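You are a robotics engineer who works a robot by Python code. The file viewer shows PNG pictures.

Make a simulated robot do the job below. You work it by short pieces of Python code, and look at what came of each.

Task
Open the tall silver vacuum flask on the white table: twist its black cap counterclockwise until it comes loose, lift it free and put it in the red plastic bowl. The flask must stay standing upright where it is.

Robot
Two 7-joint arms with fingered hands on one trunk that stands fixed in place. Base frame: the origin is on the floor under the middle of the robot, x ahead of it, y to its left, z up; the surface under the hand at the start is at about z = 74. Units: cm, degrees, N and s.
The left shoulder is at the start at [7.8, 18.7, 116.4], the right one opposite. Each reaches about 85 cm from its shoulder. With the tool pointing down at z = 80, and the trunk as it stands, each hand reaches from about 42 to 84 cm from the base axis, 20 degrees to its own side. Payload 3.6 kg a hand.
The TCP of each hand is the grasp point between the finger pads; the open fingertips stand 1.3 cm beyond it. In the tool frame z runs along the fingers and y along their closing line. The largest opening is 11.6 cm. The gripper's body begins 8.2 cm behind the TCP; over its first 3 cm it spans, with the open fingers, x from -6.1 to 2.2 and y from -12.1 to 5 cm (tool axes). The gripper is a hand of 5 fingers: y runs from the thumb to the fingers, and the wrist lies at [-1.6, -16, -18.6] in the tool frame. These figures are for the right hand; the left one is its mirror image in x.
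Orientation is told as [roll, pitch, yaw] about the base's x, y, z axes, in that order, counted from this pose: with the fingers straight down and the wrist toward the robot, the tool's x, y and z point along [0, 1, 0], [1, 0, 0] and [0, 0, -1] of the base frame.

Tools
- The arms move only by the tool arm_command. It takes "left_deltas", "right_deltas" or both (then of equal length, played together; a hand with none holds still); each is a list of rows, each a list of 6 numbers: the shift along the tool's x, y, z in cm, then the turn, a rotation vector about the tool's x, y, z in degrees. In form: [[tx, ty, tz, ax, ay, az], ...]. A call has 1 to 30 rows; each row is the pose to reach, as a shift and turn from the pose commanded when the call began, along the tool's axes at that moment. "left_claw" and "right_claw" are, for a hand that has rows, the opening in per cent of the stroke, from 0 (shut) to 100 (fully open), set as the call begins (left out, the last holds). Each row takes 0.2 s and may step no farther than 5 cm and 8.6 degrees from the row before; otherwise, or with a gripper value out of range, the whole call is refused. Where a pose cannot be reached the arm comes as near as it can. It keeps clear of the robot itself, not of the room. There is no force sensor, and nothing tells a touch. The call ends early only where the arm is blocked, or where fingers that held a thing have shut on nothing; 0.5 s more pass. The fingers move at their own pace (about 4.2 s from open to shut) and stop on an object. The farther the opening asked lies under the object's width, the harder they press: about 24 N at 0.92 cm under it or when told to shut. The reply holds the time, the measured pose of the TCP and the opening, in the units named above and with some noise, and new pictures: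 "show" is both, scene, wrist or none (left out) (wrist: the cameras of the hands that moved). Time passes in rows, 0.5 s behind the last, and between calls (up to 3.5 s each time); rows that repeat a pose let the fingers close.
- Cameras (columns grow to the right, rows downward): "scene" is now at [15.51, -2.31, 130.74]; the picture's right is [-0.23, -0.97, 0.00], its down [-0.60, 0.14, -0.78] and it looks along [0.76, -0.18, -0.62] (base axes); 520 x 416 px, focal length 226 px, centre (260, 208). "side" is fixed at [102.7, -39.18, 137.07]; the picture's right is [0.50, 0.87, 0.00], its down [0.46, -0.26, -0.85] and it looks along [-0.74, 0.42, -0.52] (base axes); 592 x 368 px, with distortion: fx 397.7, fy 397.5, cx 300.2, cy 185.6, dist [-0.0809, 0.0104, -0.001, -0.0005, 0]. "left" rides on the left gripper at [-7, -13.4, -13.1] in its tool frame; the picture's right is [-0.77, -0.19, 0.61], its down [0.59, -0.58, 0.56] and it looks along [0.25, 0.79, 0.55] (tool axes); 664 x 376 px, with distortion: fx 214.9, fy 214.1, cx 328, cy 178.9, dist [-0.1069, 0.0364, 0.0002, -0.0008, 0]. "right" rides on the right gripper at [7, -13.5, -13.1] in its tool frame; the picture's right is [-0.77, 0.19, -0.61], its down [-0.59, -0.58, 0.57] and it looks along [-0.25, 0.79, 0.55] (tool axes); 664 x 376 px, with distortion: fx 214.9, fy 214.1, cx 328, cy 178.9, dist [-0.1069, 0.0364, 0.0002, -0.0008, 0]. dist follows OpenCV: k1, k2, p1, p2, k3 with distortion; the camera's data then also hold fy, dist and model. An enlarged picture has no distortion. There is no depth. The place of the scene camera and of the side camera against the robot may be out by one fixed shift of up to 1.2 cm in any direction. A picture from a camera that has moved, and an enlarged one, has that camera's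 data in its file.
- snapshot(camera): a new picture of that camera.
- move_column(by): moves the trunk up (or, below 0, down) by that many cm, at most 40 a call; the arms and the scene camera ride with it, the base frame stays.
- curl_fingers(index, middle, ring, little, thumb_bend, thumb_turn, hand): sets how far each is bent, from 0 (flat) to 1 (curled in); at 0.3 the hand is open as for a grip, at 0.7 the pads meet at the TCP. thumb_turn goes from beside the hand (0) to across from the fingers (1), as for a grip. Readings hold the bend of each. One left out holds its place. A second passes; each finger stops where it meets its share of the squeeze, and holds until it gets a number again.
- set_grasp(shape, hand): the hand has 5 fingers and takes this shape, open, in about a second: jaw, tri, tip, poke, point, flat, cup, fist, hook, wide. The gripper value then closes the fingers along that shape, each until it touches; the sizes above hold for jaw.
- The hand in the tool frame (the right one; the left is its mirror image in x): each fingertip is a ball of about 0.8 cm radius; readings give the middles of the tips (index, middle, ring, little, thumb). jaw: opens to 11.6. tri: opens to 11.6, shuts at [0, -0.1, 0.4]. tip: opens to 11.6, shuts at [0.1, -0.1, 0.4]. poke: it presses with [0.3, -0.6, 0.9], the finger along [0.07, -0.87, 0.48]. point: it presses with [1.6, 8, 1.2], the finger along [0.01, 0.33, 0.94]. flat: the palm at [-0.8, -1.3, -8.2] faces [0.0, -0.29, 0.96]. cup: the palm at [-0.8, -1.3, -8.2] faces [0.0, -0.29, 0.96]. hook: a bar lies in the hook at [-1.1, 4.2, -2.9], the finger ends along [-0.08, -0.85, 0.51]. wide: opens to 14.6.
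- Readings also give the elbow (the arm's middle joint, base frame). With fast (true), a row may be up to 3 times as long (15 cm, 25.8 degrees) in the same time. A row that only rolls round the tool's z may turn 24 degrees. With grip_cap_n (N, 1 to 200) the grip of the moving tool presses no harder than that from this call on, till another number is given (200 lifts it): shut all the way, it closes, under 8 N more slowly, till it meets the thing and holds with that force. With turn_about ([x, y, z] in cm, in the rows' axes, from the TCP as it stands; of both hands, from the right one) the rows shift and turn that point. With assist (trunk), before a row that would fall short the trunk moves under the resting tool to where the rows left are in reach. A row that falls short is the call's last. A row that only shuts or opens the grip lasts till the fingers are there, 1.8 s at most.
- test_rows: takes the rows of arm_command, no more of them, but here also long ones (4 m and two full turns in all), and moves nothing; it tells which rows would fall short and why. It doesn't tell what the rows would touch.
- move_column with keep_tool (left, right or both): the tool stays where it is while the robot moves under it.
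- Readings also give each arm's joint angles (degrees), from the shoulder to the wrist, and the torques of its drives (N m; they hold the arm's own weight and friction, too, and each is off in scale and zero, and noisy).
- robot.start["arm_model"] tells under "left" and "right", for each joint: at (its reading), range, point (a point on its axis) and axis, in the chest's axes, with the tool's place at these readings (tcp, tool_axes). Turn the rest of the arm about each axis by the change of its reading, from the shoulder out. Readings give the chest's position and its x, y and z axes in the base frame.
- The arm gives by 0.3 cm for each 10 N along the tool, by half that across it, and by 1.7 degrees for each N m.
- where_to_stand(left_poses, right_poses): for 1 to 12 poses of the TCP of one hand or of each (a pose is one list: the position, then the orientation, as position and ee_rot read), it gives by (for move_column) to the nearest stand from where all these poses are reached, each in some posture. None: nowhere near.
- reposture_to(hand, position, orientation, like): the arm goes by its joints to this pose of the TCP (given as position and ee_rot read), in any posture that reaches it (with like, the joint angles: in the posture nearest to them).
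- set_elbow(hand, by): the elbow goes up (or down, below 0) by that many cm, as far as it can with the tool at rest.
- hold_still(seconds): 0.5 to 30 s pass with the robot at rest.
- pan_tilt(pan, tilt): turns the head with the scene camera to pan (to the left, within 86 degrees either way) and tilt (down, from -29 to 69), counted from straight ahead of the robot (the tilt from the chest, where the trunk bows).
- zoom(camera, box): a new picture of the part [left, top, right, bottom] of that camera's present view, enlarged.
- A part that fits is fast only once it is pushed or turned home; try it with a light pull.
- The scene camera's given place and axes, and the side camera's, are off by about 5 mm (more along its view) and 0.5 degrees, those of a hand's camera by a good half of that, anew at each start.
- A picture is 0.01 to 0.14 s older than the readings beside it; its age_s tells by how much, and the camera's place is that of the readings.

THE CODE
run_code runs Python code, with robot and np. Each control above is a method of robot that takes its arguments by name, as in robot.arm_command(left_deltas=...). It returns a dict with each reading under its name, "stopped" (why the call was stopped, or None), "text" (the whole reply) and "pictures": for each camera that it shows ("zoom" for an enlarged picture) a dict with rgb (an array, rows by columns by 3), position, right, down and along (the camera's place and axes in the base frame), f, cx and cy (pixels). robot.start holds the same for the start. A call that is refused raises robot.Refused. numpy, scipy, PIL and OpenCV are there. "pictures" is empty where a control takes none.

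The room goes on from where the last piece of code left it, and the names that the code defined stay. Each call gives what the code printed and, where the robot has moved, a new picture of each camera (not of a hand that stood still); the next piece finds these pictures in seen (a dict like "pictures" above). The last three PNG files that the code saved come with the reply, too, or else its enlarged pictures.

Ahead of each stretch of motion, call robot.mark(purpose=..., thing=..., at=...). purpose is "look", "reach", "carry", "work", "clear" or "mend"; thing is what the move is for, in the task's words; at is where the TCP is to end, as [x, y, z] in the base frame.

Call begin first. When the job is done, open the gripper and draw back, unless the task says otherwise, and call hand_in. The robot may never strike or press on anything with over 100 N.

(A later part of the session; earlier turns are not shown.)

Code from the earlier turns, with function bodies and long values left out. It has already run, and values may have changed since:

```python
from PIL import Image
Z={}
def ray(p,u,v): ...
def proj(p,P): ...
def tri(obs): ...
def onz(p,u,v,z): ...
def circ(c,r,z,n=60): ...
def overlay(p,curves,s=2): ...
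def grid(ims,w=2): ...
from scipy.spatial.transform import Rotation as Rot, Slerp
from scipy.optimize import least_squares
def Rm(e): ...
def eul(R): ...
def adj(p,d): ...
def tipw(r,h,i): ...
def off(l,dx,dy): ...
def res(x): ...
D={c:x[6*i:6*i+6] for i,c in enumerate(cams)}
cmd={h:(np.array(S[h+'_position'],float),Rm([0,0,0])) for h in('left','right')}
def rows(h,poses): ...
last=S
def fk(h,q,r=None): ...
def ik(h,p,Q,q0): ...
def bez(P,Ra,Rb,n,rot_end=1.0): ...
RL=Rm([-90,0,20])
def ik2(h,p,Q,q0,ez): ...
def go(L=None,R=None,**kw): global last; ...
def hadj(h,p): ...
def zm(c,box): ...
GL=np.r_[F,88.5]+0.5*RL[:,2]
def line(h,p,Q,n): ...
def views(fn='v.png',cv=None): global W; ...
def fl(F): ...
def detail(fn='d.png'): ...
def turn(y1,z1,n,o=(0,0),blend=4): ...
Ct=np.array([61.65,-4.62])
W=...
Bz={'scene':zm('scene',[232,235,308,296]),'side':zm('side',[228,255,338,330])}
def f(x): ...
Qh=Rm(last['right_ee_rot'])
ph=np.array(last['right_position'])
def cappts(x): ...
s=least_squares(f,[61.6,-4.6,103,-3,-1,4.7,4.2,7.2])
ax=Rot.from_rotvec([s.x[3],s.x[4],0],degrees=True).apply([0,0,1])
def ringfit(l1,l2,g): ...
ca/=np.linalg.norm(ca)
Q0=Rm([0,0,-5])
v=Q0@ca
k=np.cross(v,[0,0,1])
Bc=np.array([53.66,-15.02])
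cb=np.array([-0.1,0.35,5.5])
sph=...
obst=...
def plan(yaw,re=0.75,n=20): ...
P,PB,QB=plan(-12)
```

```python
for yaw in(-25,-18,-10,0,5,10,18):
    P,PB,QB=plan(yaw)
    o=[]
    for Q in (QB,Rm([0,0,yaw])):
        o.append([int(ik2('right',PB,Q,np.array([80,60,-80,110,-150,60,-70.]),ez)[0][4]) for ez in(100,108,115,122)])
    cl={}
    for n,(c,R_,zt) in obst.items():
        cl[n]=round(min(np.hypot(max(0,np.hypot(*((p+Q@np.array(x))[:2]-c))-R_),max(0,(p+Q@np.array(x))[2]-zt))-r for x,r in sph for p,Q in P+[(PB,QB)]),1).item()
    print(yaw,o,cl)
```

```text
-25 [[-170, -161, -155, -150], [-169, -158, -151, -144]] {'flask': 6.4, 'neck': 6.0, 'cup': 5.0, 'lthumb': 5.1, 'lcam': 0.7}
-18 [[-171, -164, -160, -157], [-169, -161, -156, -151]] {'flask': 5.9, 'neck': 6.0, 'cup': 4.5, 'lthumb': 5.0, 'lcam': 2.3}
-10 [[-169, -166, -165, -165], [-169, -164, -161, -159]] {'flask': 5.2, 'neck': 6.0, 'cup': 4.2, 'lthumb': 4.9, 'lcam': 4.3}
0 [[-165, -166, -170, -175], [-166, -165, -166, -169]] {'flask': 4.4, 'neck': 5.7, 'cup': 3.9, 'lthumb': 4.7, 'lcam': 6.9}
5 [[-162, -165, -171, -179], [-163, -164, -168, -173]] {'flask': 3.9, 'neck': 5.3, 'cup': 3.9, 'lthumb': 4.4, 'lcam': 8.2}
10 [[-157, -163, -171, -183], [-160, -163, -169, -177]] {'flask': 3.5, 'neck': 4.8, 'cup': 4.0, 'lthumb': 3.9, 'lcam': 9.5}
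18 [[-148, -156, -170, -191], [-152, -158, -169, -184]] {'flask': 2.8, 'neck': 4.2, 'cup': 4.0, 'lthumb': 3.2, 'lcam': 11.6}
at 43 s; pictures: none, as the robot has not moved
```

```python
P,PB,QB=plan(12,0.75,18)
t=robot.test_rows(right_deltas=rows('right',P+[(PB+[0,0,d],QB) for d in(2,1,0,-.7)]))['text'];print(t)
if t.startswith('every'):
    robot.mark(purpose='carry',thing='black cap',at=PB.tolist())
    go(R=P);print(last['right_elbow'])
    def bviews(cv=[]):
        global W
        W={'scene':zm('scene',[215,205,325,295]),'side':zm('side',[205,215,375,335]),'right':zm('right',[170,110,450,350]),'left':zm('left',[230,220,510,376])}
        Image.fromarray(grid([overlay(adj(W[k],D[k]) if k in('scene','side') else W[k],cv,1.5) for k in W])).save('v.png')
    c=np.array(last['right_position'])+Rm(last['right_ee_rot'])@cb;print(c)
    bviews([circ(Bc,6.6,79.5,40),circ(c,4.65,c[2]+.3,30),circ(c,4.2,c[2]+6.5,30)])
```

```text
every row is in reach
right fingertips at the last pose, as now bent (base frame): [[58.6, -13.3, 79.5], [59.0, -15.2, 79.4], [58.6, -17.2, 79.7], [59.0, -18.8, 81.2], [48.1, -16.5, 79.3]]
t 47.3 stopped None
left [61.4, -5.52, 88.6] [-89.6, -0.6, 19.9] cmd [61.47 -5.27 88.5 ] [-90.   0.  20.] gap 9.59 
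   q [16.3, 0.5, -18.4, 93.0, -4.8, -10.9, 97.3] tau [12.32, -2.65, 1.18, 8.1, 0.01, 1.95, 0.25] 
   tips [[-0.84, 5.63, 0.32], [0.92, 5.61, 0.3], [2.69, 5.78, -0.23], [4.46, 5.56, -1.71], [0.02, -5.34, 0.48]] [0.36, 0.36, 0.36, 0.39, 0.37, 0.99]
right [53.25, -15.37, 83.55] [4.9, -0.1, 12.0] cmd [ 53.34 -15.46  83.48] [ 4.85 -0.57 11.98] gap 9.08 
   q [72.8, 74.9, -91.5, 123.3, -163.1, 44.4, -86.3] tau [11.67, 5.11, 6.79, 1.21, -1.14, -0.1, -0.18] 
   tips [[0.78, 5.72, 0.42], [-0.97, 5.73, 0.38], [-2.86, 4.95, -0.11], [-4.39, 5.0, -1.58], [0.17, -5.18, 0.43]] [0.36, 0.36, 0.42, 0.43, 0.4, 0.98]
[25.87, -44.65, 115.44]
[ 53.52 -14.93  78.06]
at 47 s; pictures: scene, right, side, v.png
```

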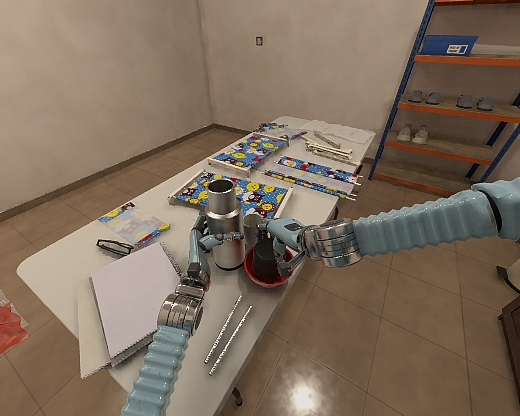

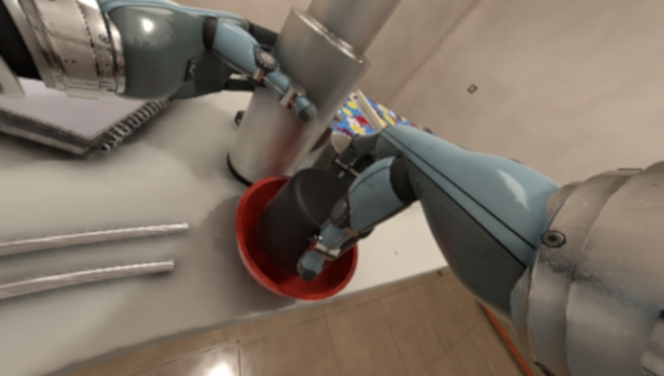

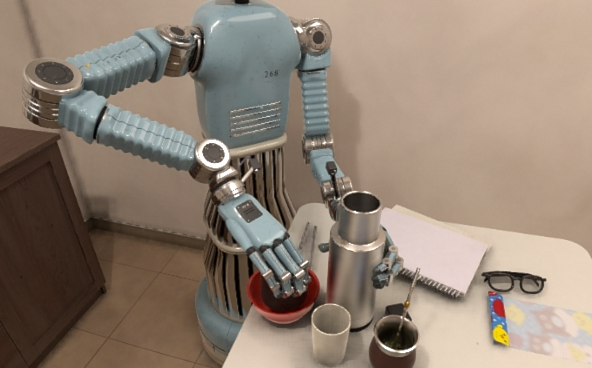

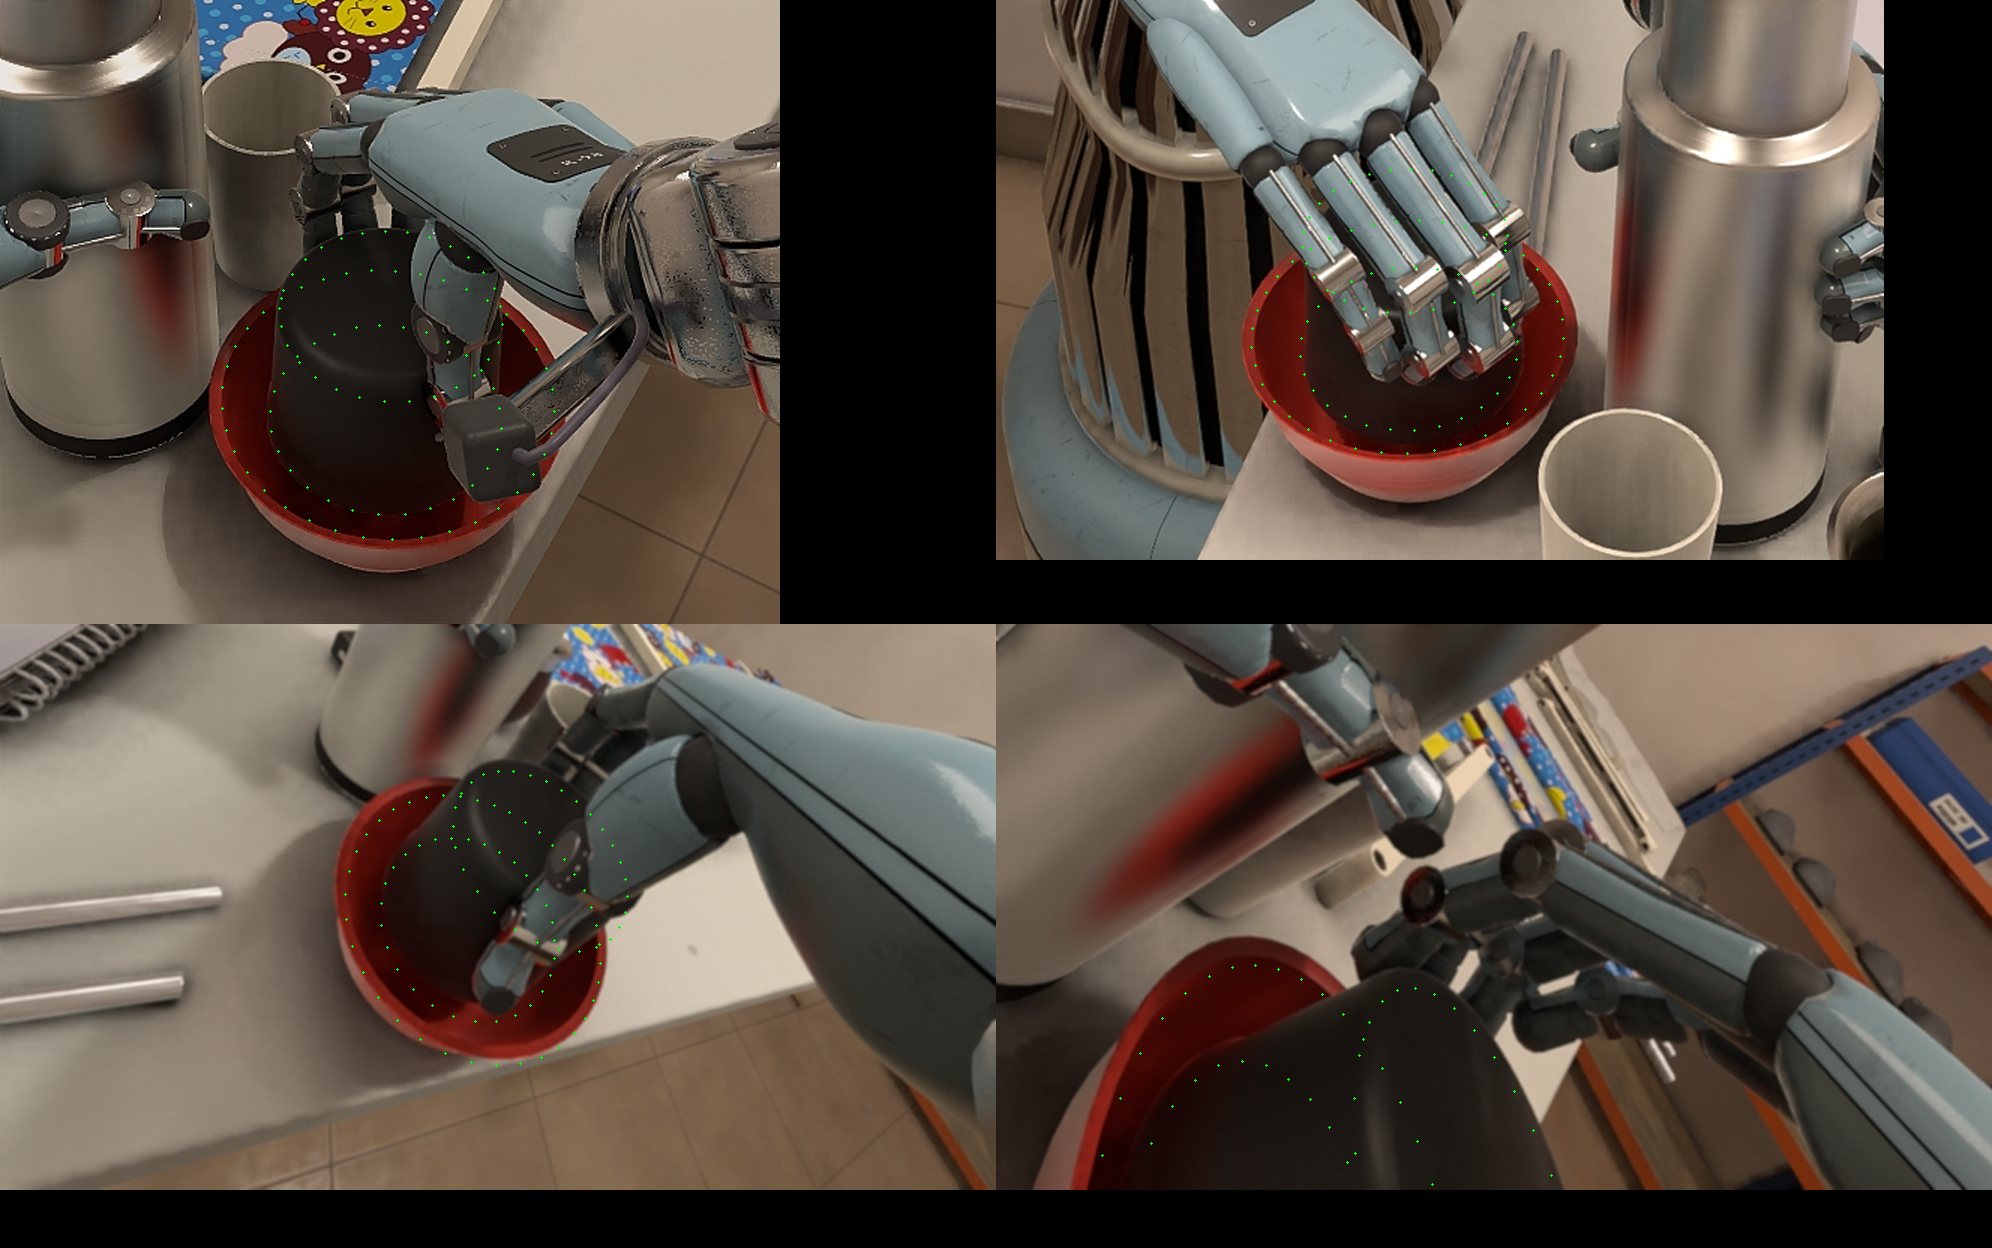

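```python
PB2=PB+[0.15,0,-0.4]
P=line('right',PB2,QB,6)
t=robot.test_rows(right_deltas=rows('right',P))['text'];print(t)
if t.startswith('every'):
    robot.mark(purpose='carry',thing='black cap',at=PB2.tolist())
    go(R=P)
    c=np.array(last['right_position'])+Rm(last['right_ee_rot'])@cb;print(c)
    bviews([circ(Bc,6.6,79.5,40)])
```

```text
every row is in reach
right fingertips at the last pose, as now bent (base frame): [[58.7, -13.4, 79.8], [59.1, -15.2, 79.7], [58.7, -17.2, 80.0], [59.2, -18.8, 81.5], [48.2, -16.4, 79.6]]
t 48.8 stopped None
left [61.4, -5.48, 88.67] [-89.6, -0.5, 19.8] cmd [61.47 -5.27 88.5 ] [-90.   0.  20.] gap 9.59 
   q [16.3, 0.5, -18.4, 92.8, -4.8, -10.7, 97.3] tau [12.32, -2.69, 1.05, 9.09, -0.02, 2.1, 0.19] 
   tips [[-0.84, 5.63, 0.32], [0.92, 5.61, 0.3], [2.69, 5.78, -0.23], [4.44, 5.65, -1.75], [0.02, -5.34, 0.48]] [0.36, 0.36, 0.36, 0.39, 0.37, 0.99]
right [53.37, -15.44, 80.55] [5.1, -0.5, 12.1] cmd [ 53.49 -15.46  80.08] [ 4.85 -0.57 11.98] gap 9.06 
   q [54.2, 70.8, -72.9, 119.6, -162.7, 45.5, -97.7] tau [8.8, 5.21, 4.06, 1.33, -0.44, 0.04, -0.42] 
   tips [[0.86, 5.73, 0.32], [-1.05, 5.77, 0.3], [-2.86, 4.95, -0.11], [-4.39, 5.0, -1.58], [0.08, -5.26, 0.38]] [0.36, 0.36, 0.42, 0.43, 0.4, 0.99]
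[ 53.68 -14.98  75.07]
at 49 s; pictures: scene, right, side, v.png
```

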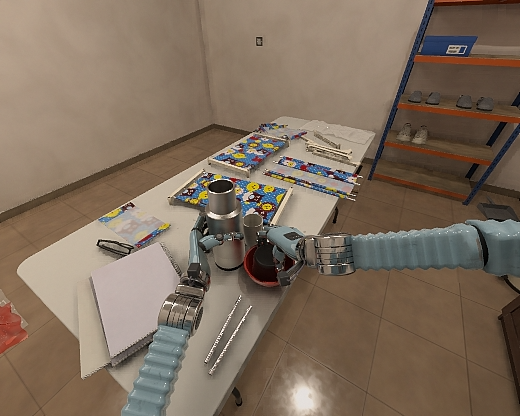

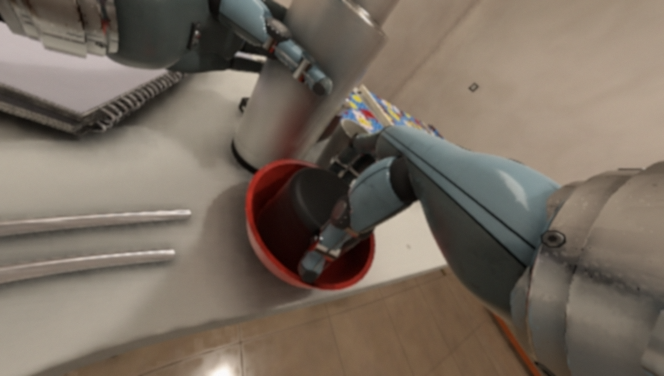

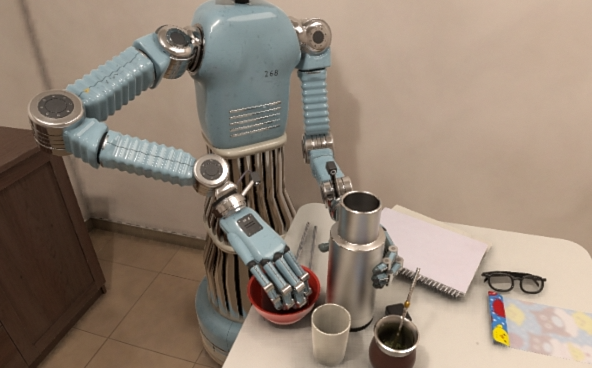

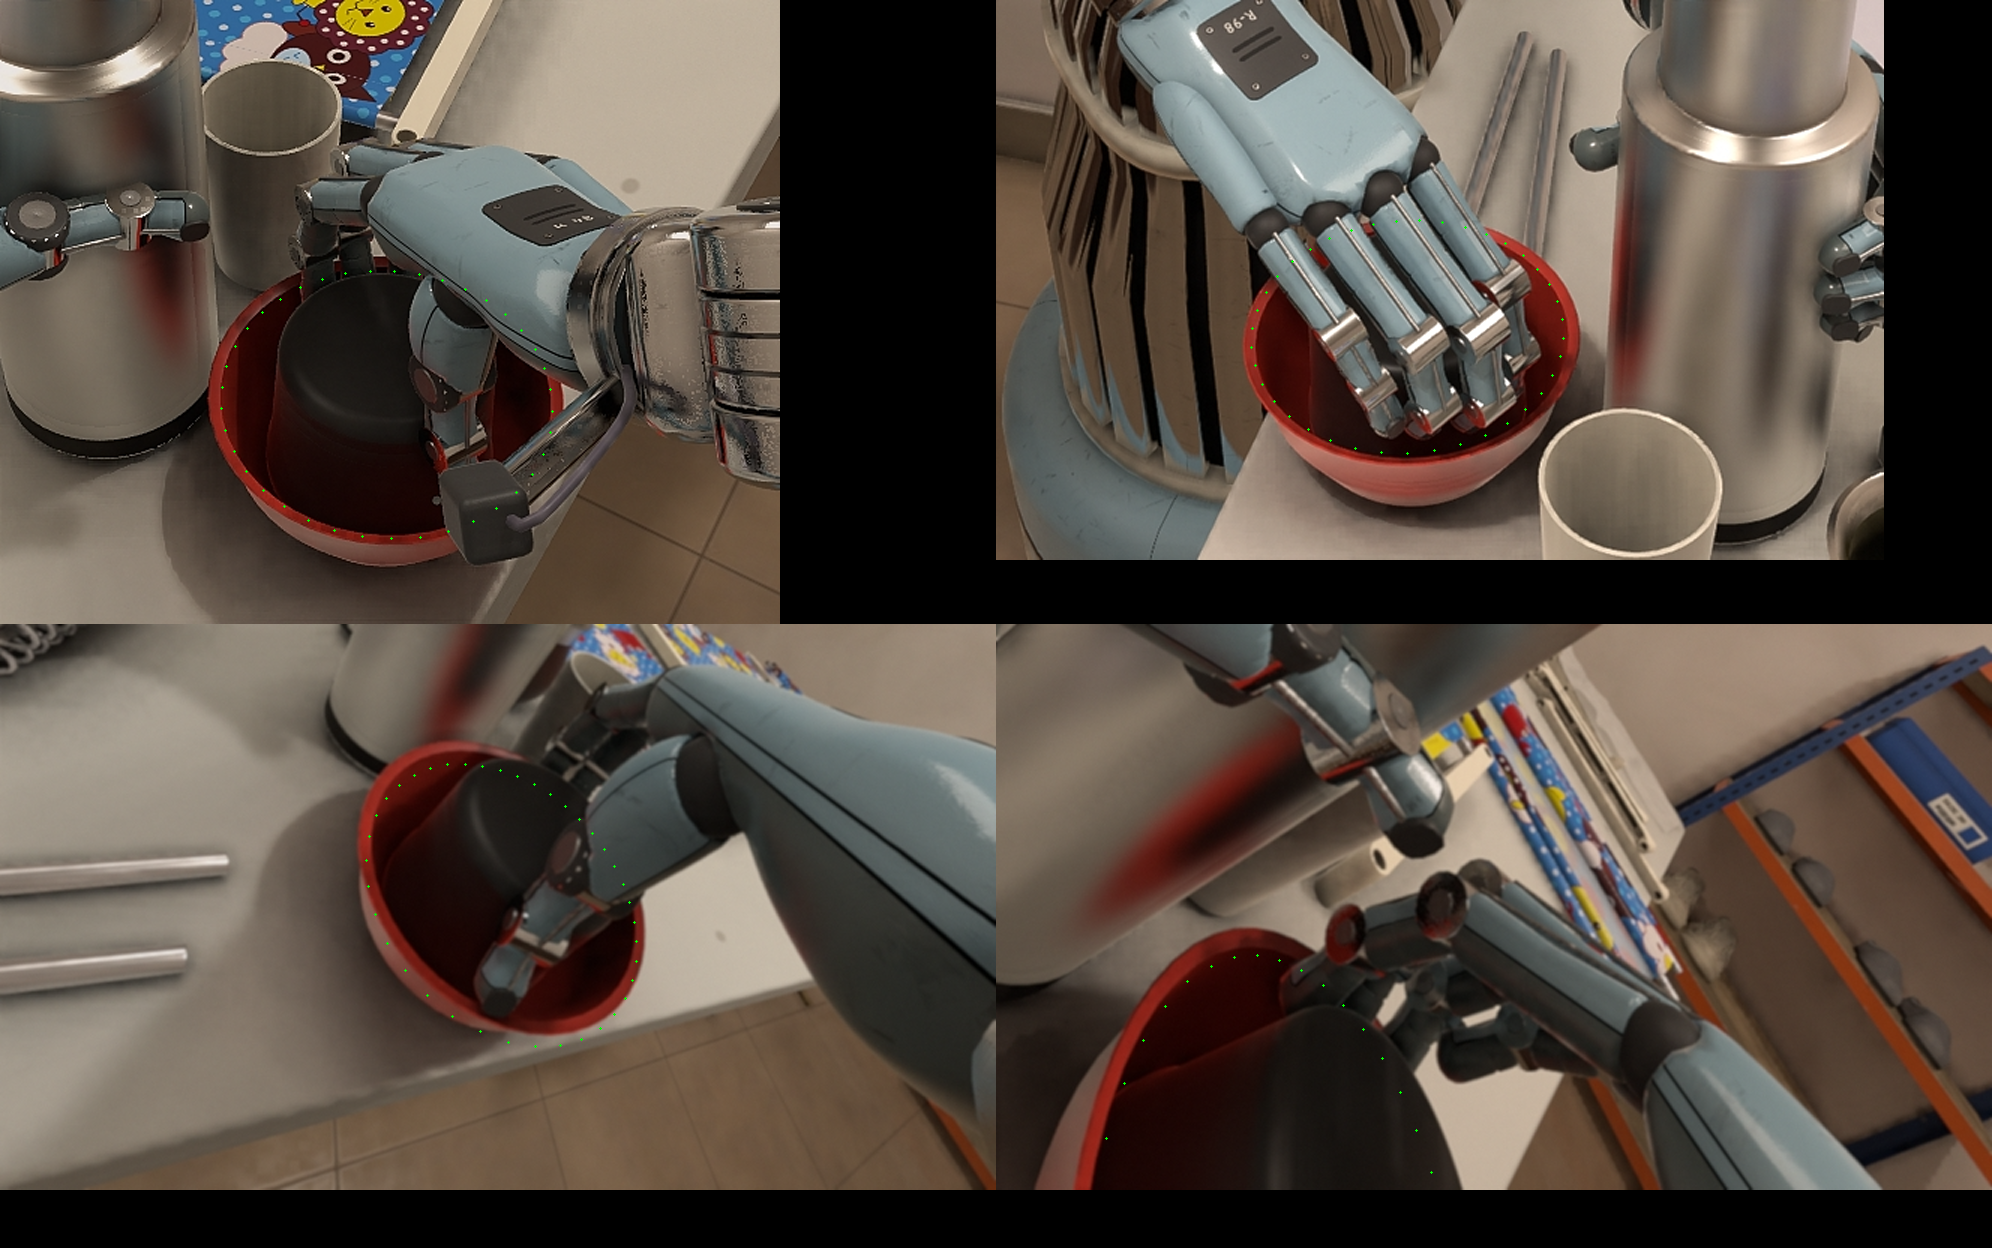

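```python
up=PB2+[-0.6,-0.6,8]
robot.mark(purpose='clear',thing='black cap',at=up.tolist())
go(R=line('right',PB2+[0,0,0.6],QB,2),right_claw=88)
if last['right_finger_gap']>9.8:
    P=bez([cmd['right'][0],PB2+[0,0,5],up],QB,QB,7)
    t=robot.test_rows(right_deltas=rows('right',P))['text'];print(t)
    if t.startswith('every'): go(R=P)
bviews([circ(Bc,6.6,79.5,40)])
```

```text
t 49.7 stopped None
left [61.42, -5.46, 88.67] [-89.6, -0.5, 19.8] cmd [61.47 -5.27 88.5 ] [-90.   0.  20.] gap 9.59 
   q [16.3, 0.5, -18.4, 92.9, -4.8, -10.8, 97.3] tau [13.34, -2.64, 0.82, 8.34, 0.0, 2.25, 0.14] 
   tips [[-0.84, 5.63, 0.32], [0.92, 5.61, 0.3], [2.69, 5.78, -0.23], [4.44, 5.65, -1.75], [0.02, -5.34, 0.48]] [0.36, 0.36, 0.36, 0.39, 0.37, 0.99]
right [53.27, -15.38, 80.86] [5.1, -0.6, 12.1] cmd [ 53.49 -15.46  80.68] [ 4.85 -0.57 11.98] gap 10.01 
   q [54.2, 71.2, -72.7, 120.2, -162.7, 45.9, -97.5] tau [9.71, 5.67, 5.18, 2.01, -0.64, -0.09, -0.35] 
   tips [[0.91, 6.23, 0.39], [-1.03, 5.85, 0.47], [-2.71, 5.47, -0.1], [-4.27, 5.5, -1.75], [-0.07, -5.6, 0.65]] [0.32, 0.35, 0.38, 0.4, 0.37, 0.98]
every row is in reach
right fingertips at the last pose, as now bent (base frame): [[58.7, -13.8, 87.8], [58.7, -15.7, 87.7], [58.7, -17.5, 88.0], [59.0, -19.2, 89.5], [47.3, -17.1, 87.4]]
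t 51.6 stopped None
left [61.44, -5.49, 88.67] [-89.6, -0.5, 19.8] cmd [61.47 -5.27 88.5 ] [-90.   0.  20.] gap 9.59 
   q [16.3, 0.5, -18.4, 92.9, -4.8, -10.7, 97.3] tau [11.97, -2.33, 1.03, 8.36, -0.13, 1.93, 0.15] 
   tips [[-0.84, 5.63, 0.32], [0.94, 5.77, 0.31], [2.69, 5.78, -0.23], [4.37, 5.57, -1.62], [0.02, -5.34, 0.48]] [0.36, 0.36, 0.36, 0.39, 0.37, 0.99]
right [52.68, -16.09, 88.02] [5.0, -0.6, 12.0] cmd [ 52.89 -16.06  88.08] [ 4.85 -0.57 11.98] gap 10.29 
   q [61.4, 79.2, -70.4, 127.9, -150.5, 48.6, -101.2] tau [11.08, 5.26, 7.22, 1.43, -1.15, -0.33, -0.18] 
   tips [[0.93, 5.9, 0.4], [-1.03, 5.85, 0.47], [-2.68, 6.06, -0.01], [-4.34, 6.06, -1.42], [-0.03, -6.01, 0.38]] [0.35, 0.34, 0.35, 0.35, 0.34, 0.98]
at 52 s; pictures: scene, right, side, v.png
```

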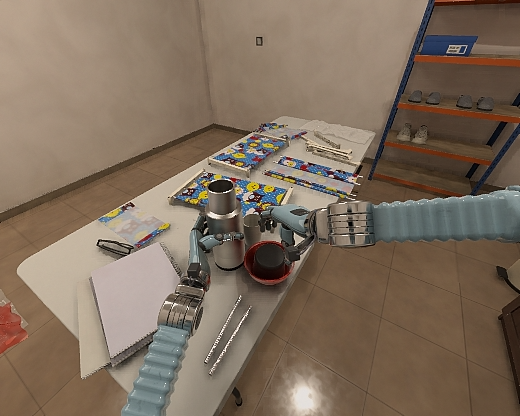

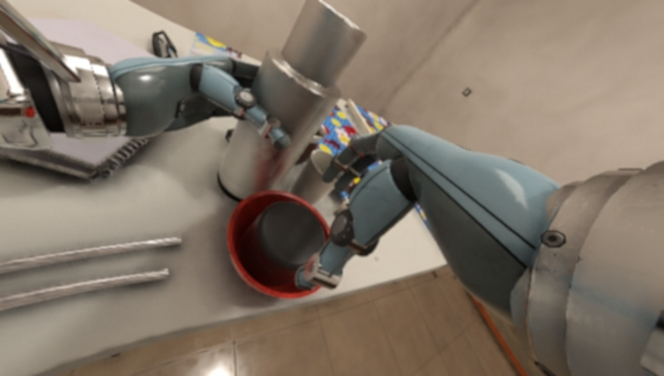

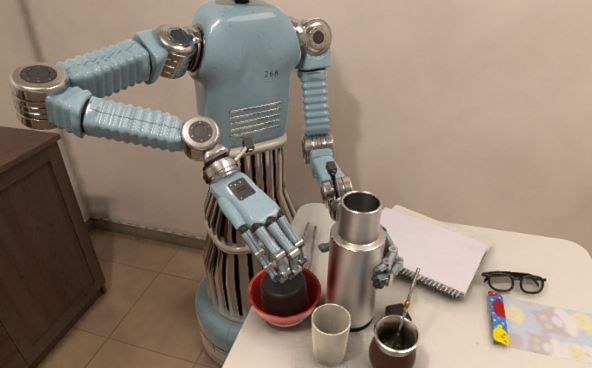

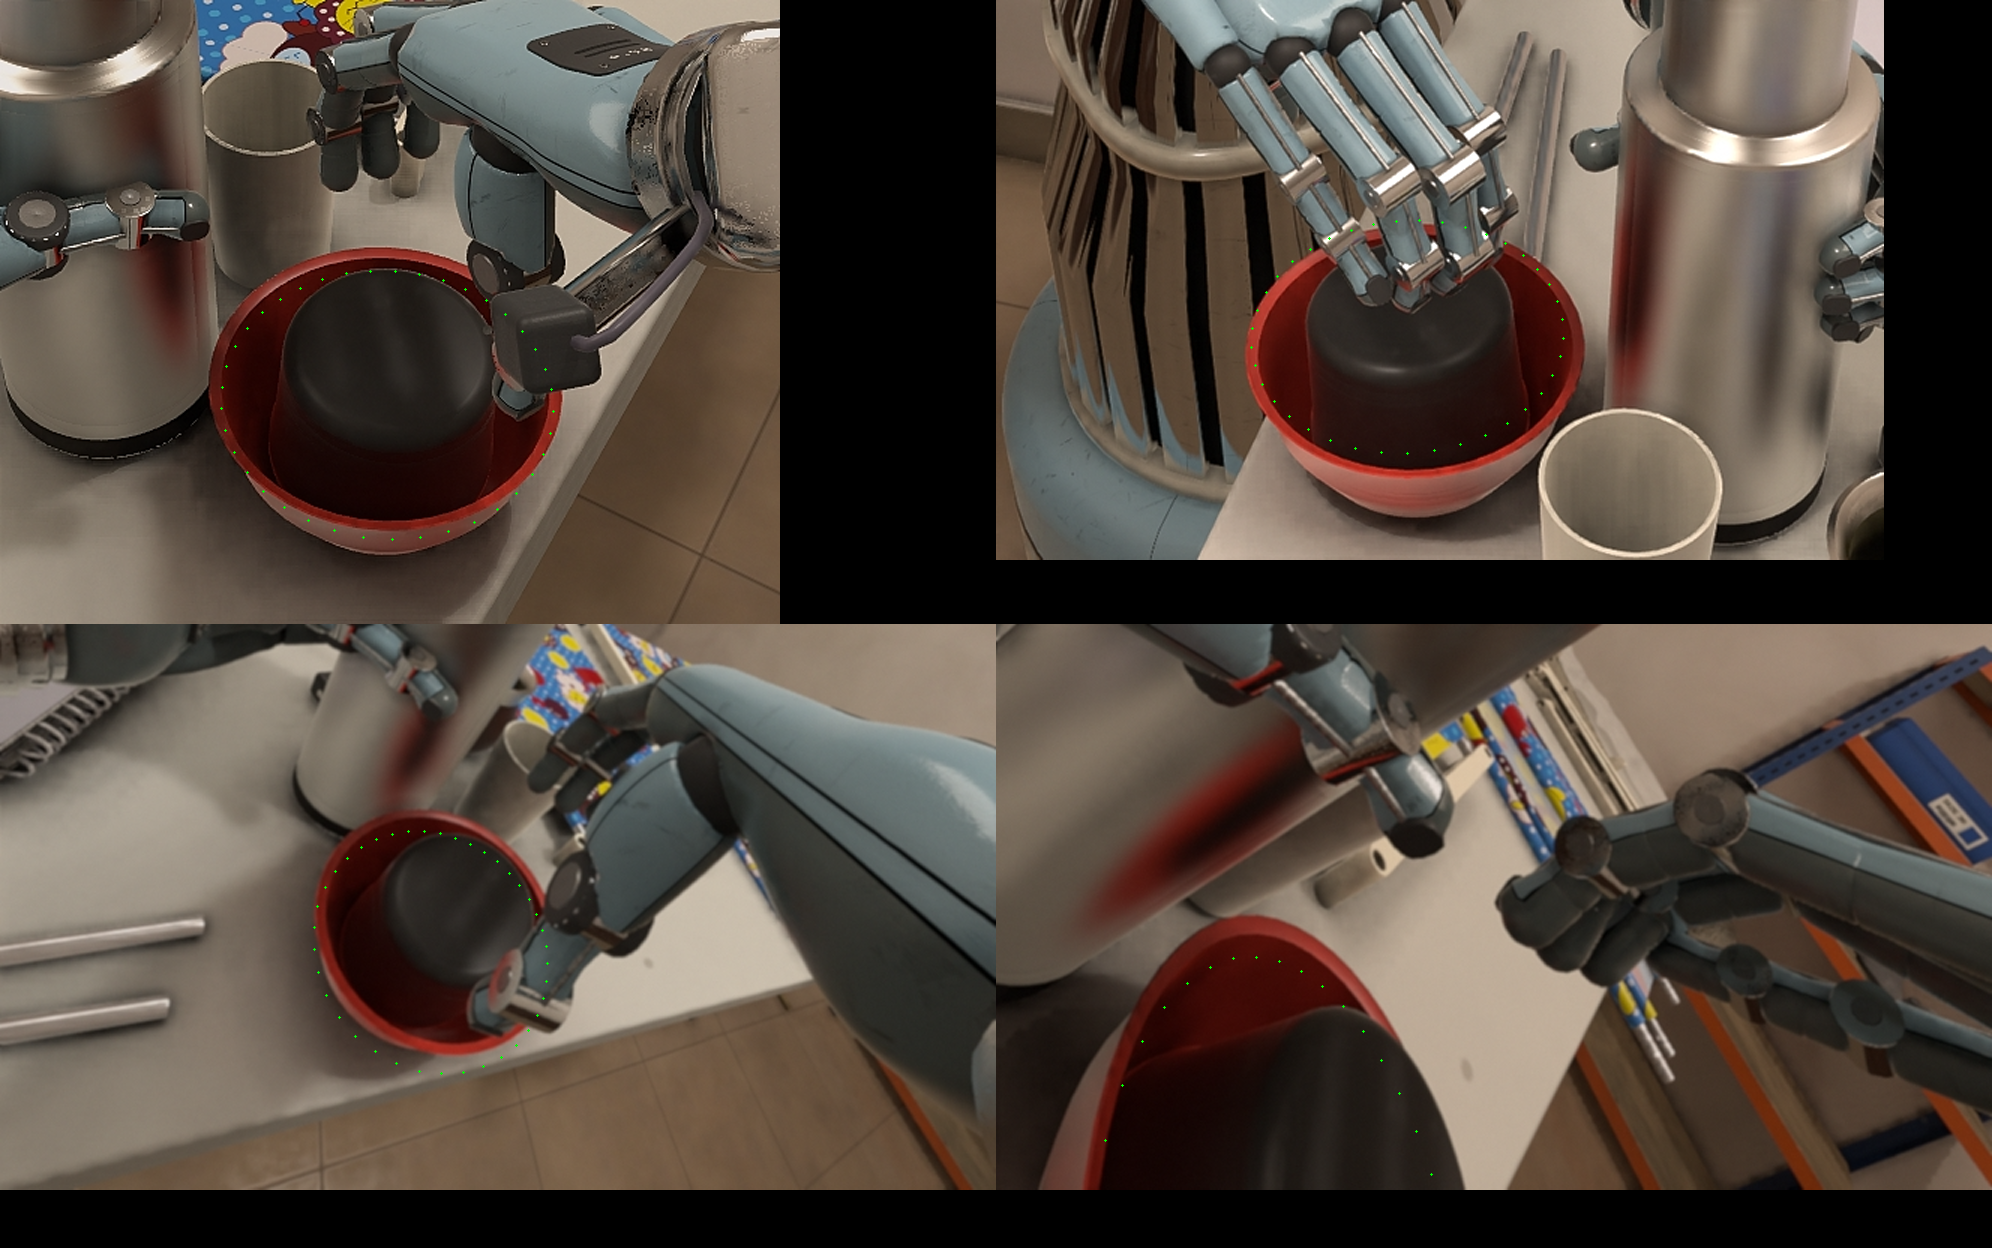

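```python
Lend=GL-18*RL[:,2]+[0,0,9]
Lp=[cmd['left']]*4+bez([GL,GL-9*RL[:,2],GL-14*RL[:,2]+[0,0,2],Lend],RL,RL,12)
Rend=np.array([51,-26,104.])
Rp=bez([cmd['right'][0],[51.5,-19,96],Rend],QB,Rm([0,0,10]),16)
t=robot.test_rows(left_deltas=rows('left',Lp),right_deltas=rows('right',Rp))['text'];print(t)
if t.startswith('every'):
    robot.mark(purpose='clear',thing='silver vacuum flask',at=Lend.tolist())
    go(Lp,Rp,left_claw=100,right_claw=100)
    a=zm('scene',[170,160,310,300]);b=zm('side',[235,170,455,368])
    Image.fromarray(grid([Z['scene']['rgb'],Z['side']['rgb'],a['rgb'],b['rgb']])).save('end.png')
```

```text
every row is in reach
left fingertips at the last pose, as now bent (base frame): [[60.7, 13.3, 98.5], [60.7, 13.3, 96.6], [60.6, 13.8, 94.9], [59.9, 15.1, 93.2], [50.5, 9.3, 97.6]]
right fingertips at the last pose, as now bent (base frame): [[56.5, -24.1, 103.6], [56.8, -25.9, 103.6], [57.2, -27.6, 104.0], [57.6, -29.1, 105.5], [44.9, -27.0, 103.6]]
t 55.3 stopped None
left [55.26, 11.58, 97.6] [-89.8, 0.1, 19.9] cmd [55.31 11.64 97.5 ] [-90.   0.  20.] gap 11.44 
   q [6.2, 33.1, -11.1, 122.6, 14.9, -21.6, 108.2] tau [9.1, 4.27, 3.87, 6.41, -0.68, 1.98, -0.31] 
   tips [[-0.88, 6.51, 0.39], [0.91, 6.59, 0.51], [2.61, 6.75, 0.07], [4.37, 6.68, -1.98], [0.0, -6.42, 0.39]] [0.3, 0.3, 0.3, 0.3, 0.14, 0.98]
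right [50.86, -25.94, 104.05] [0.0, 0.2, 9.7] cmd [ 51. -26. 104.] [ 0.  0. 10.] gap 11.57 
   q [76.3, 104.9, -62.8, 130.1, -108.9, 47.2, -129.8] tau [8.78, 3.87, 7.18, -1.38, -0.91, -0.92, -0.14] 
   tips [[0.88, 6.59, 0.4], [-0.95, 6.55, 0.41], [-2.71, 6.61, 0.0], [-4.47, 6.58, -1.94], [0.03, -6.66, 0.38]] [0.3, 0.3, 0.3, 0.31, 0.3, 0.98]
at 55 s; pictures: scene, right, left, side, end.png
```

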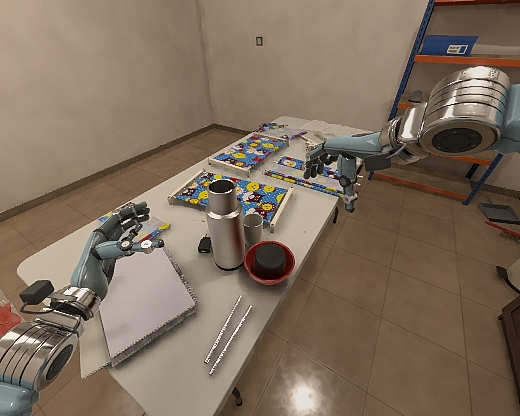

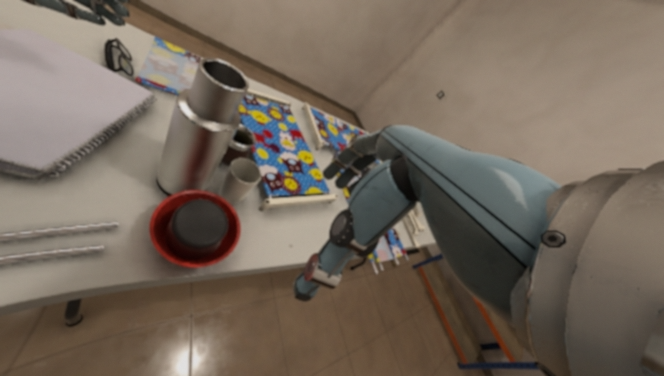

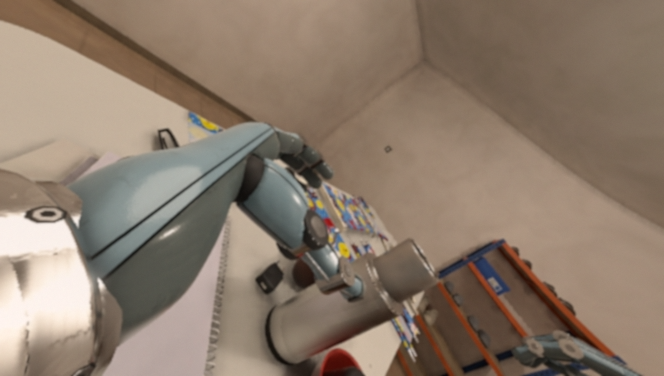

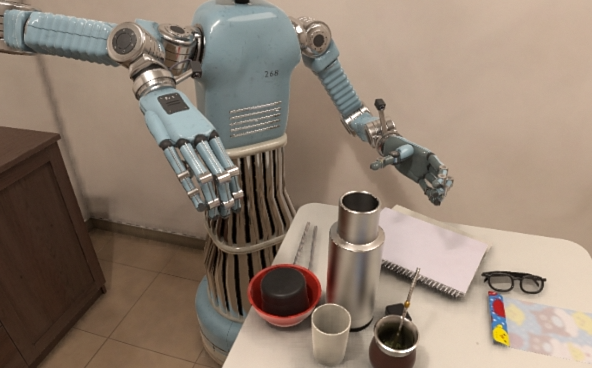

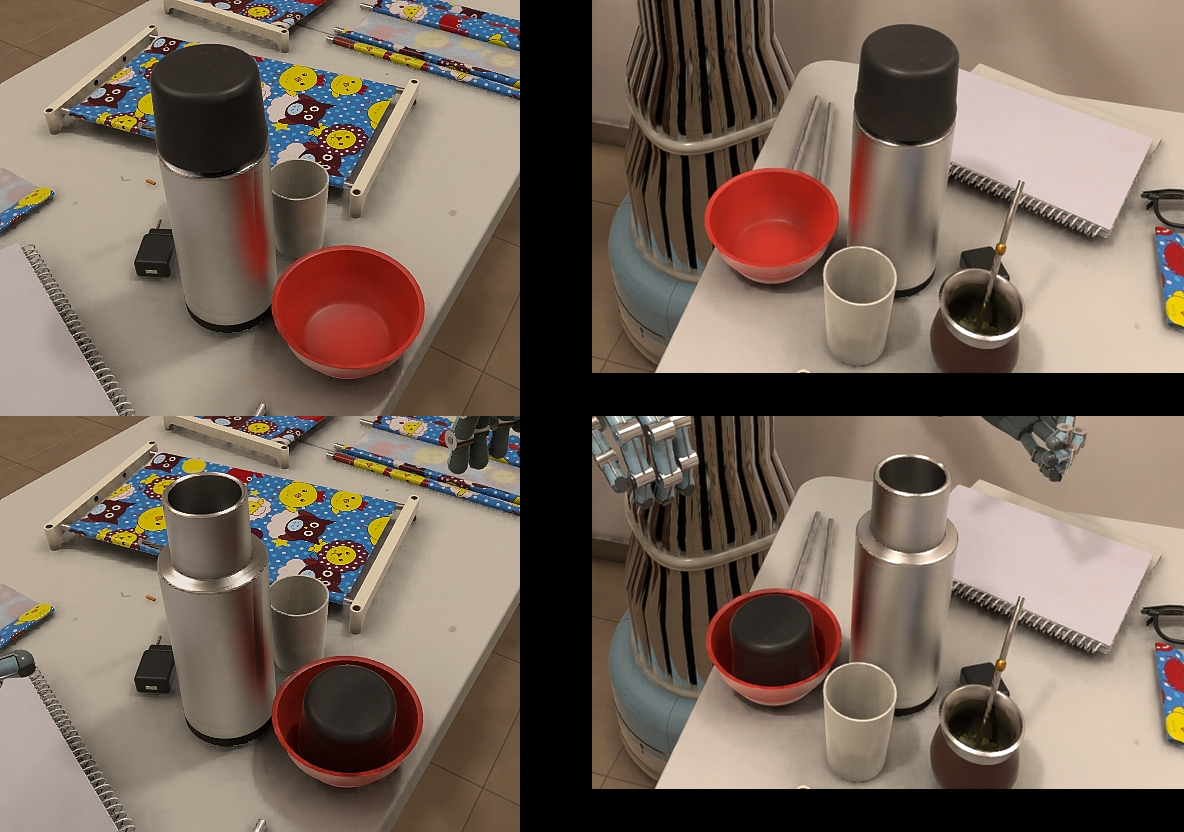

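Request:
hand_in()

```text
Handed in.
```

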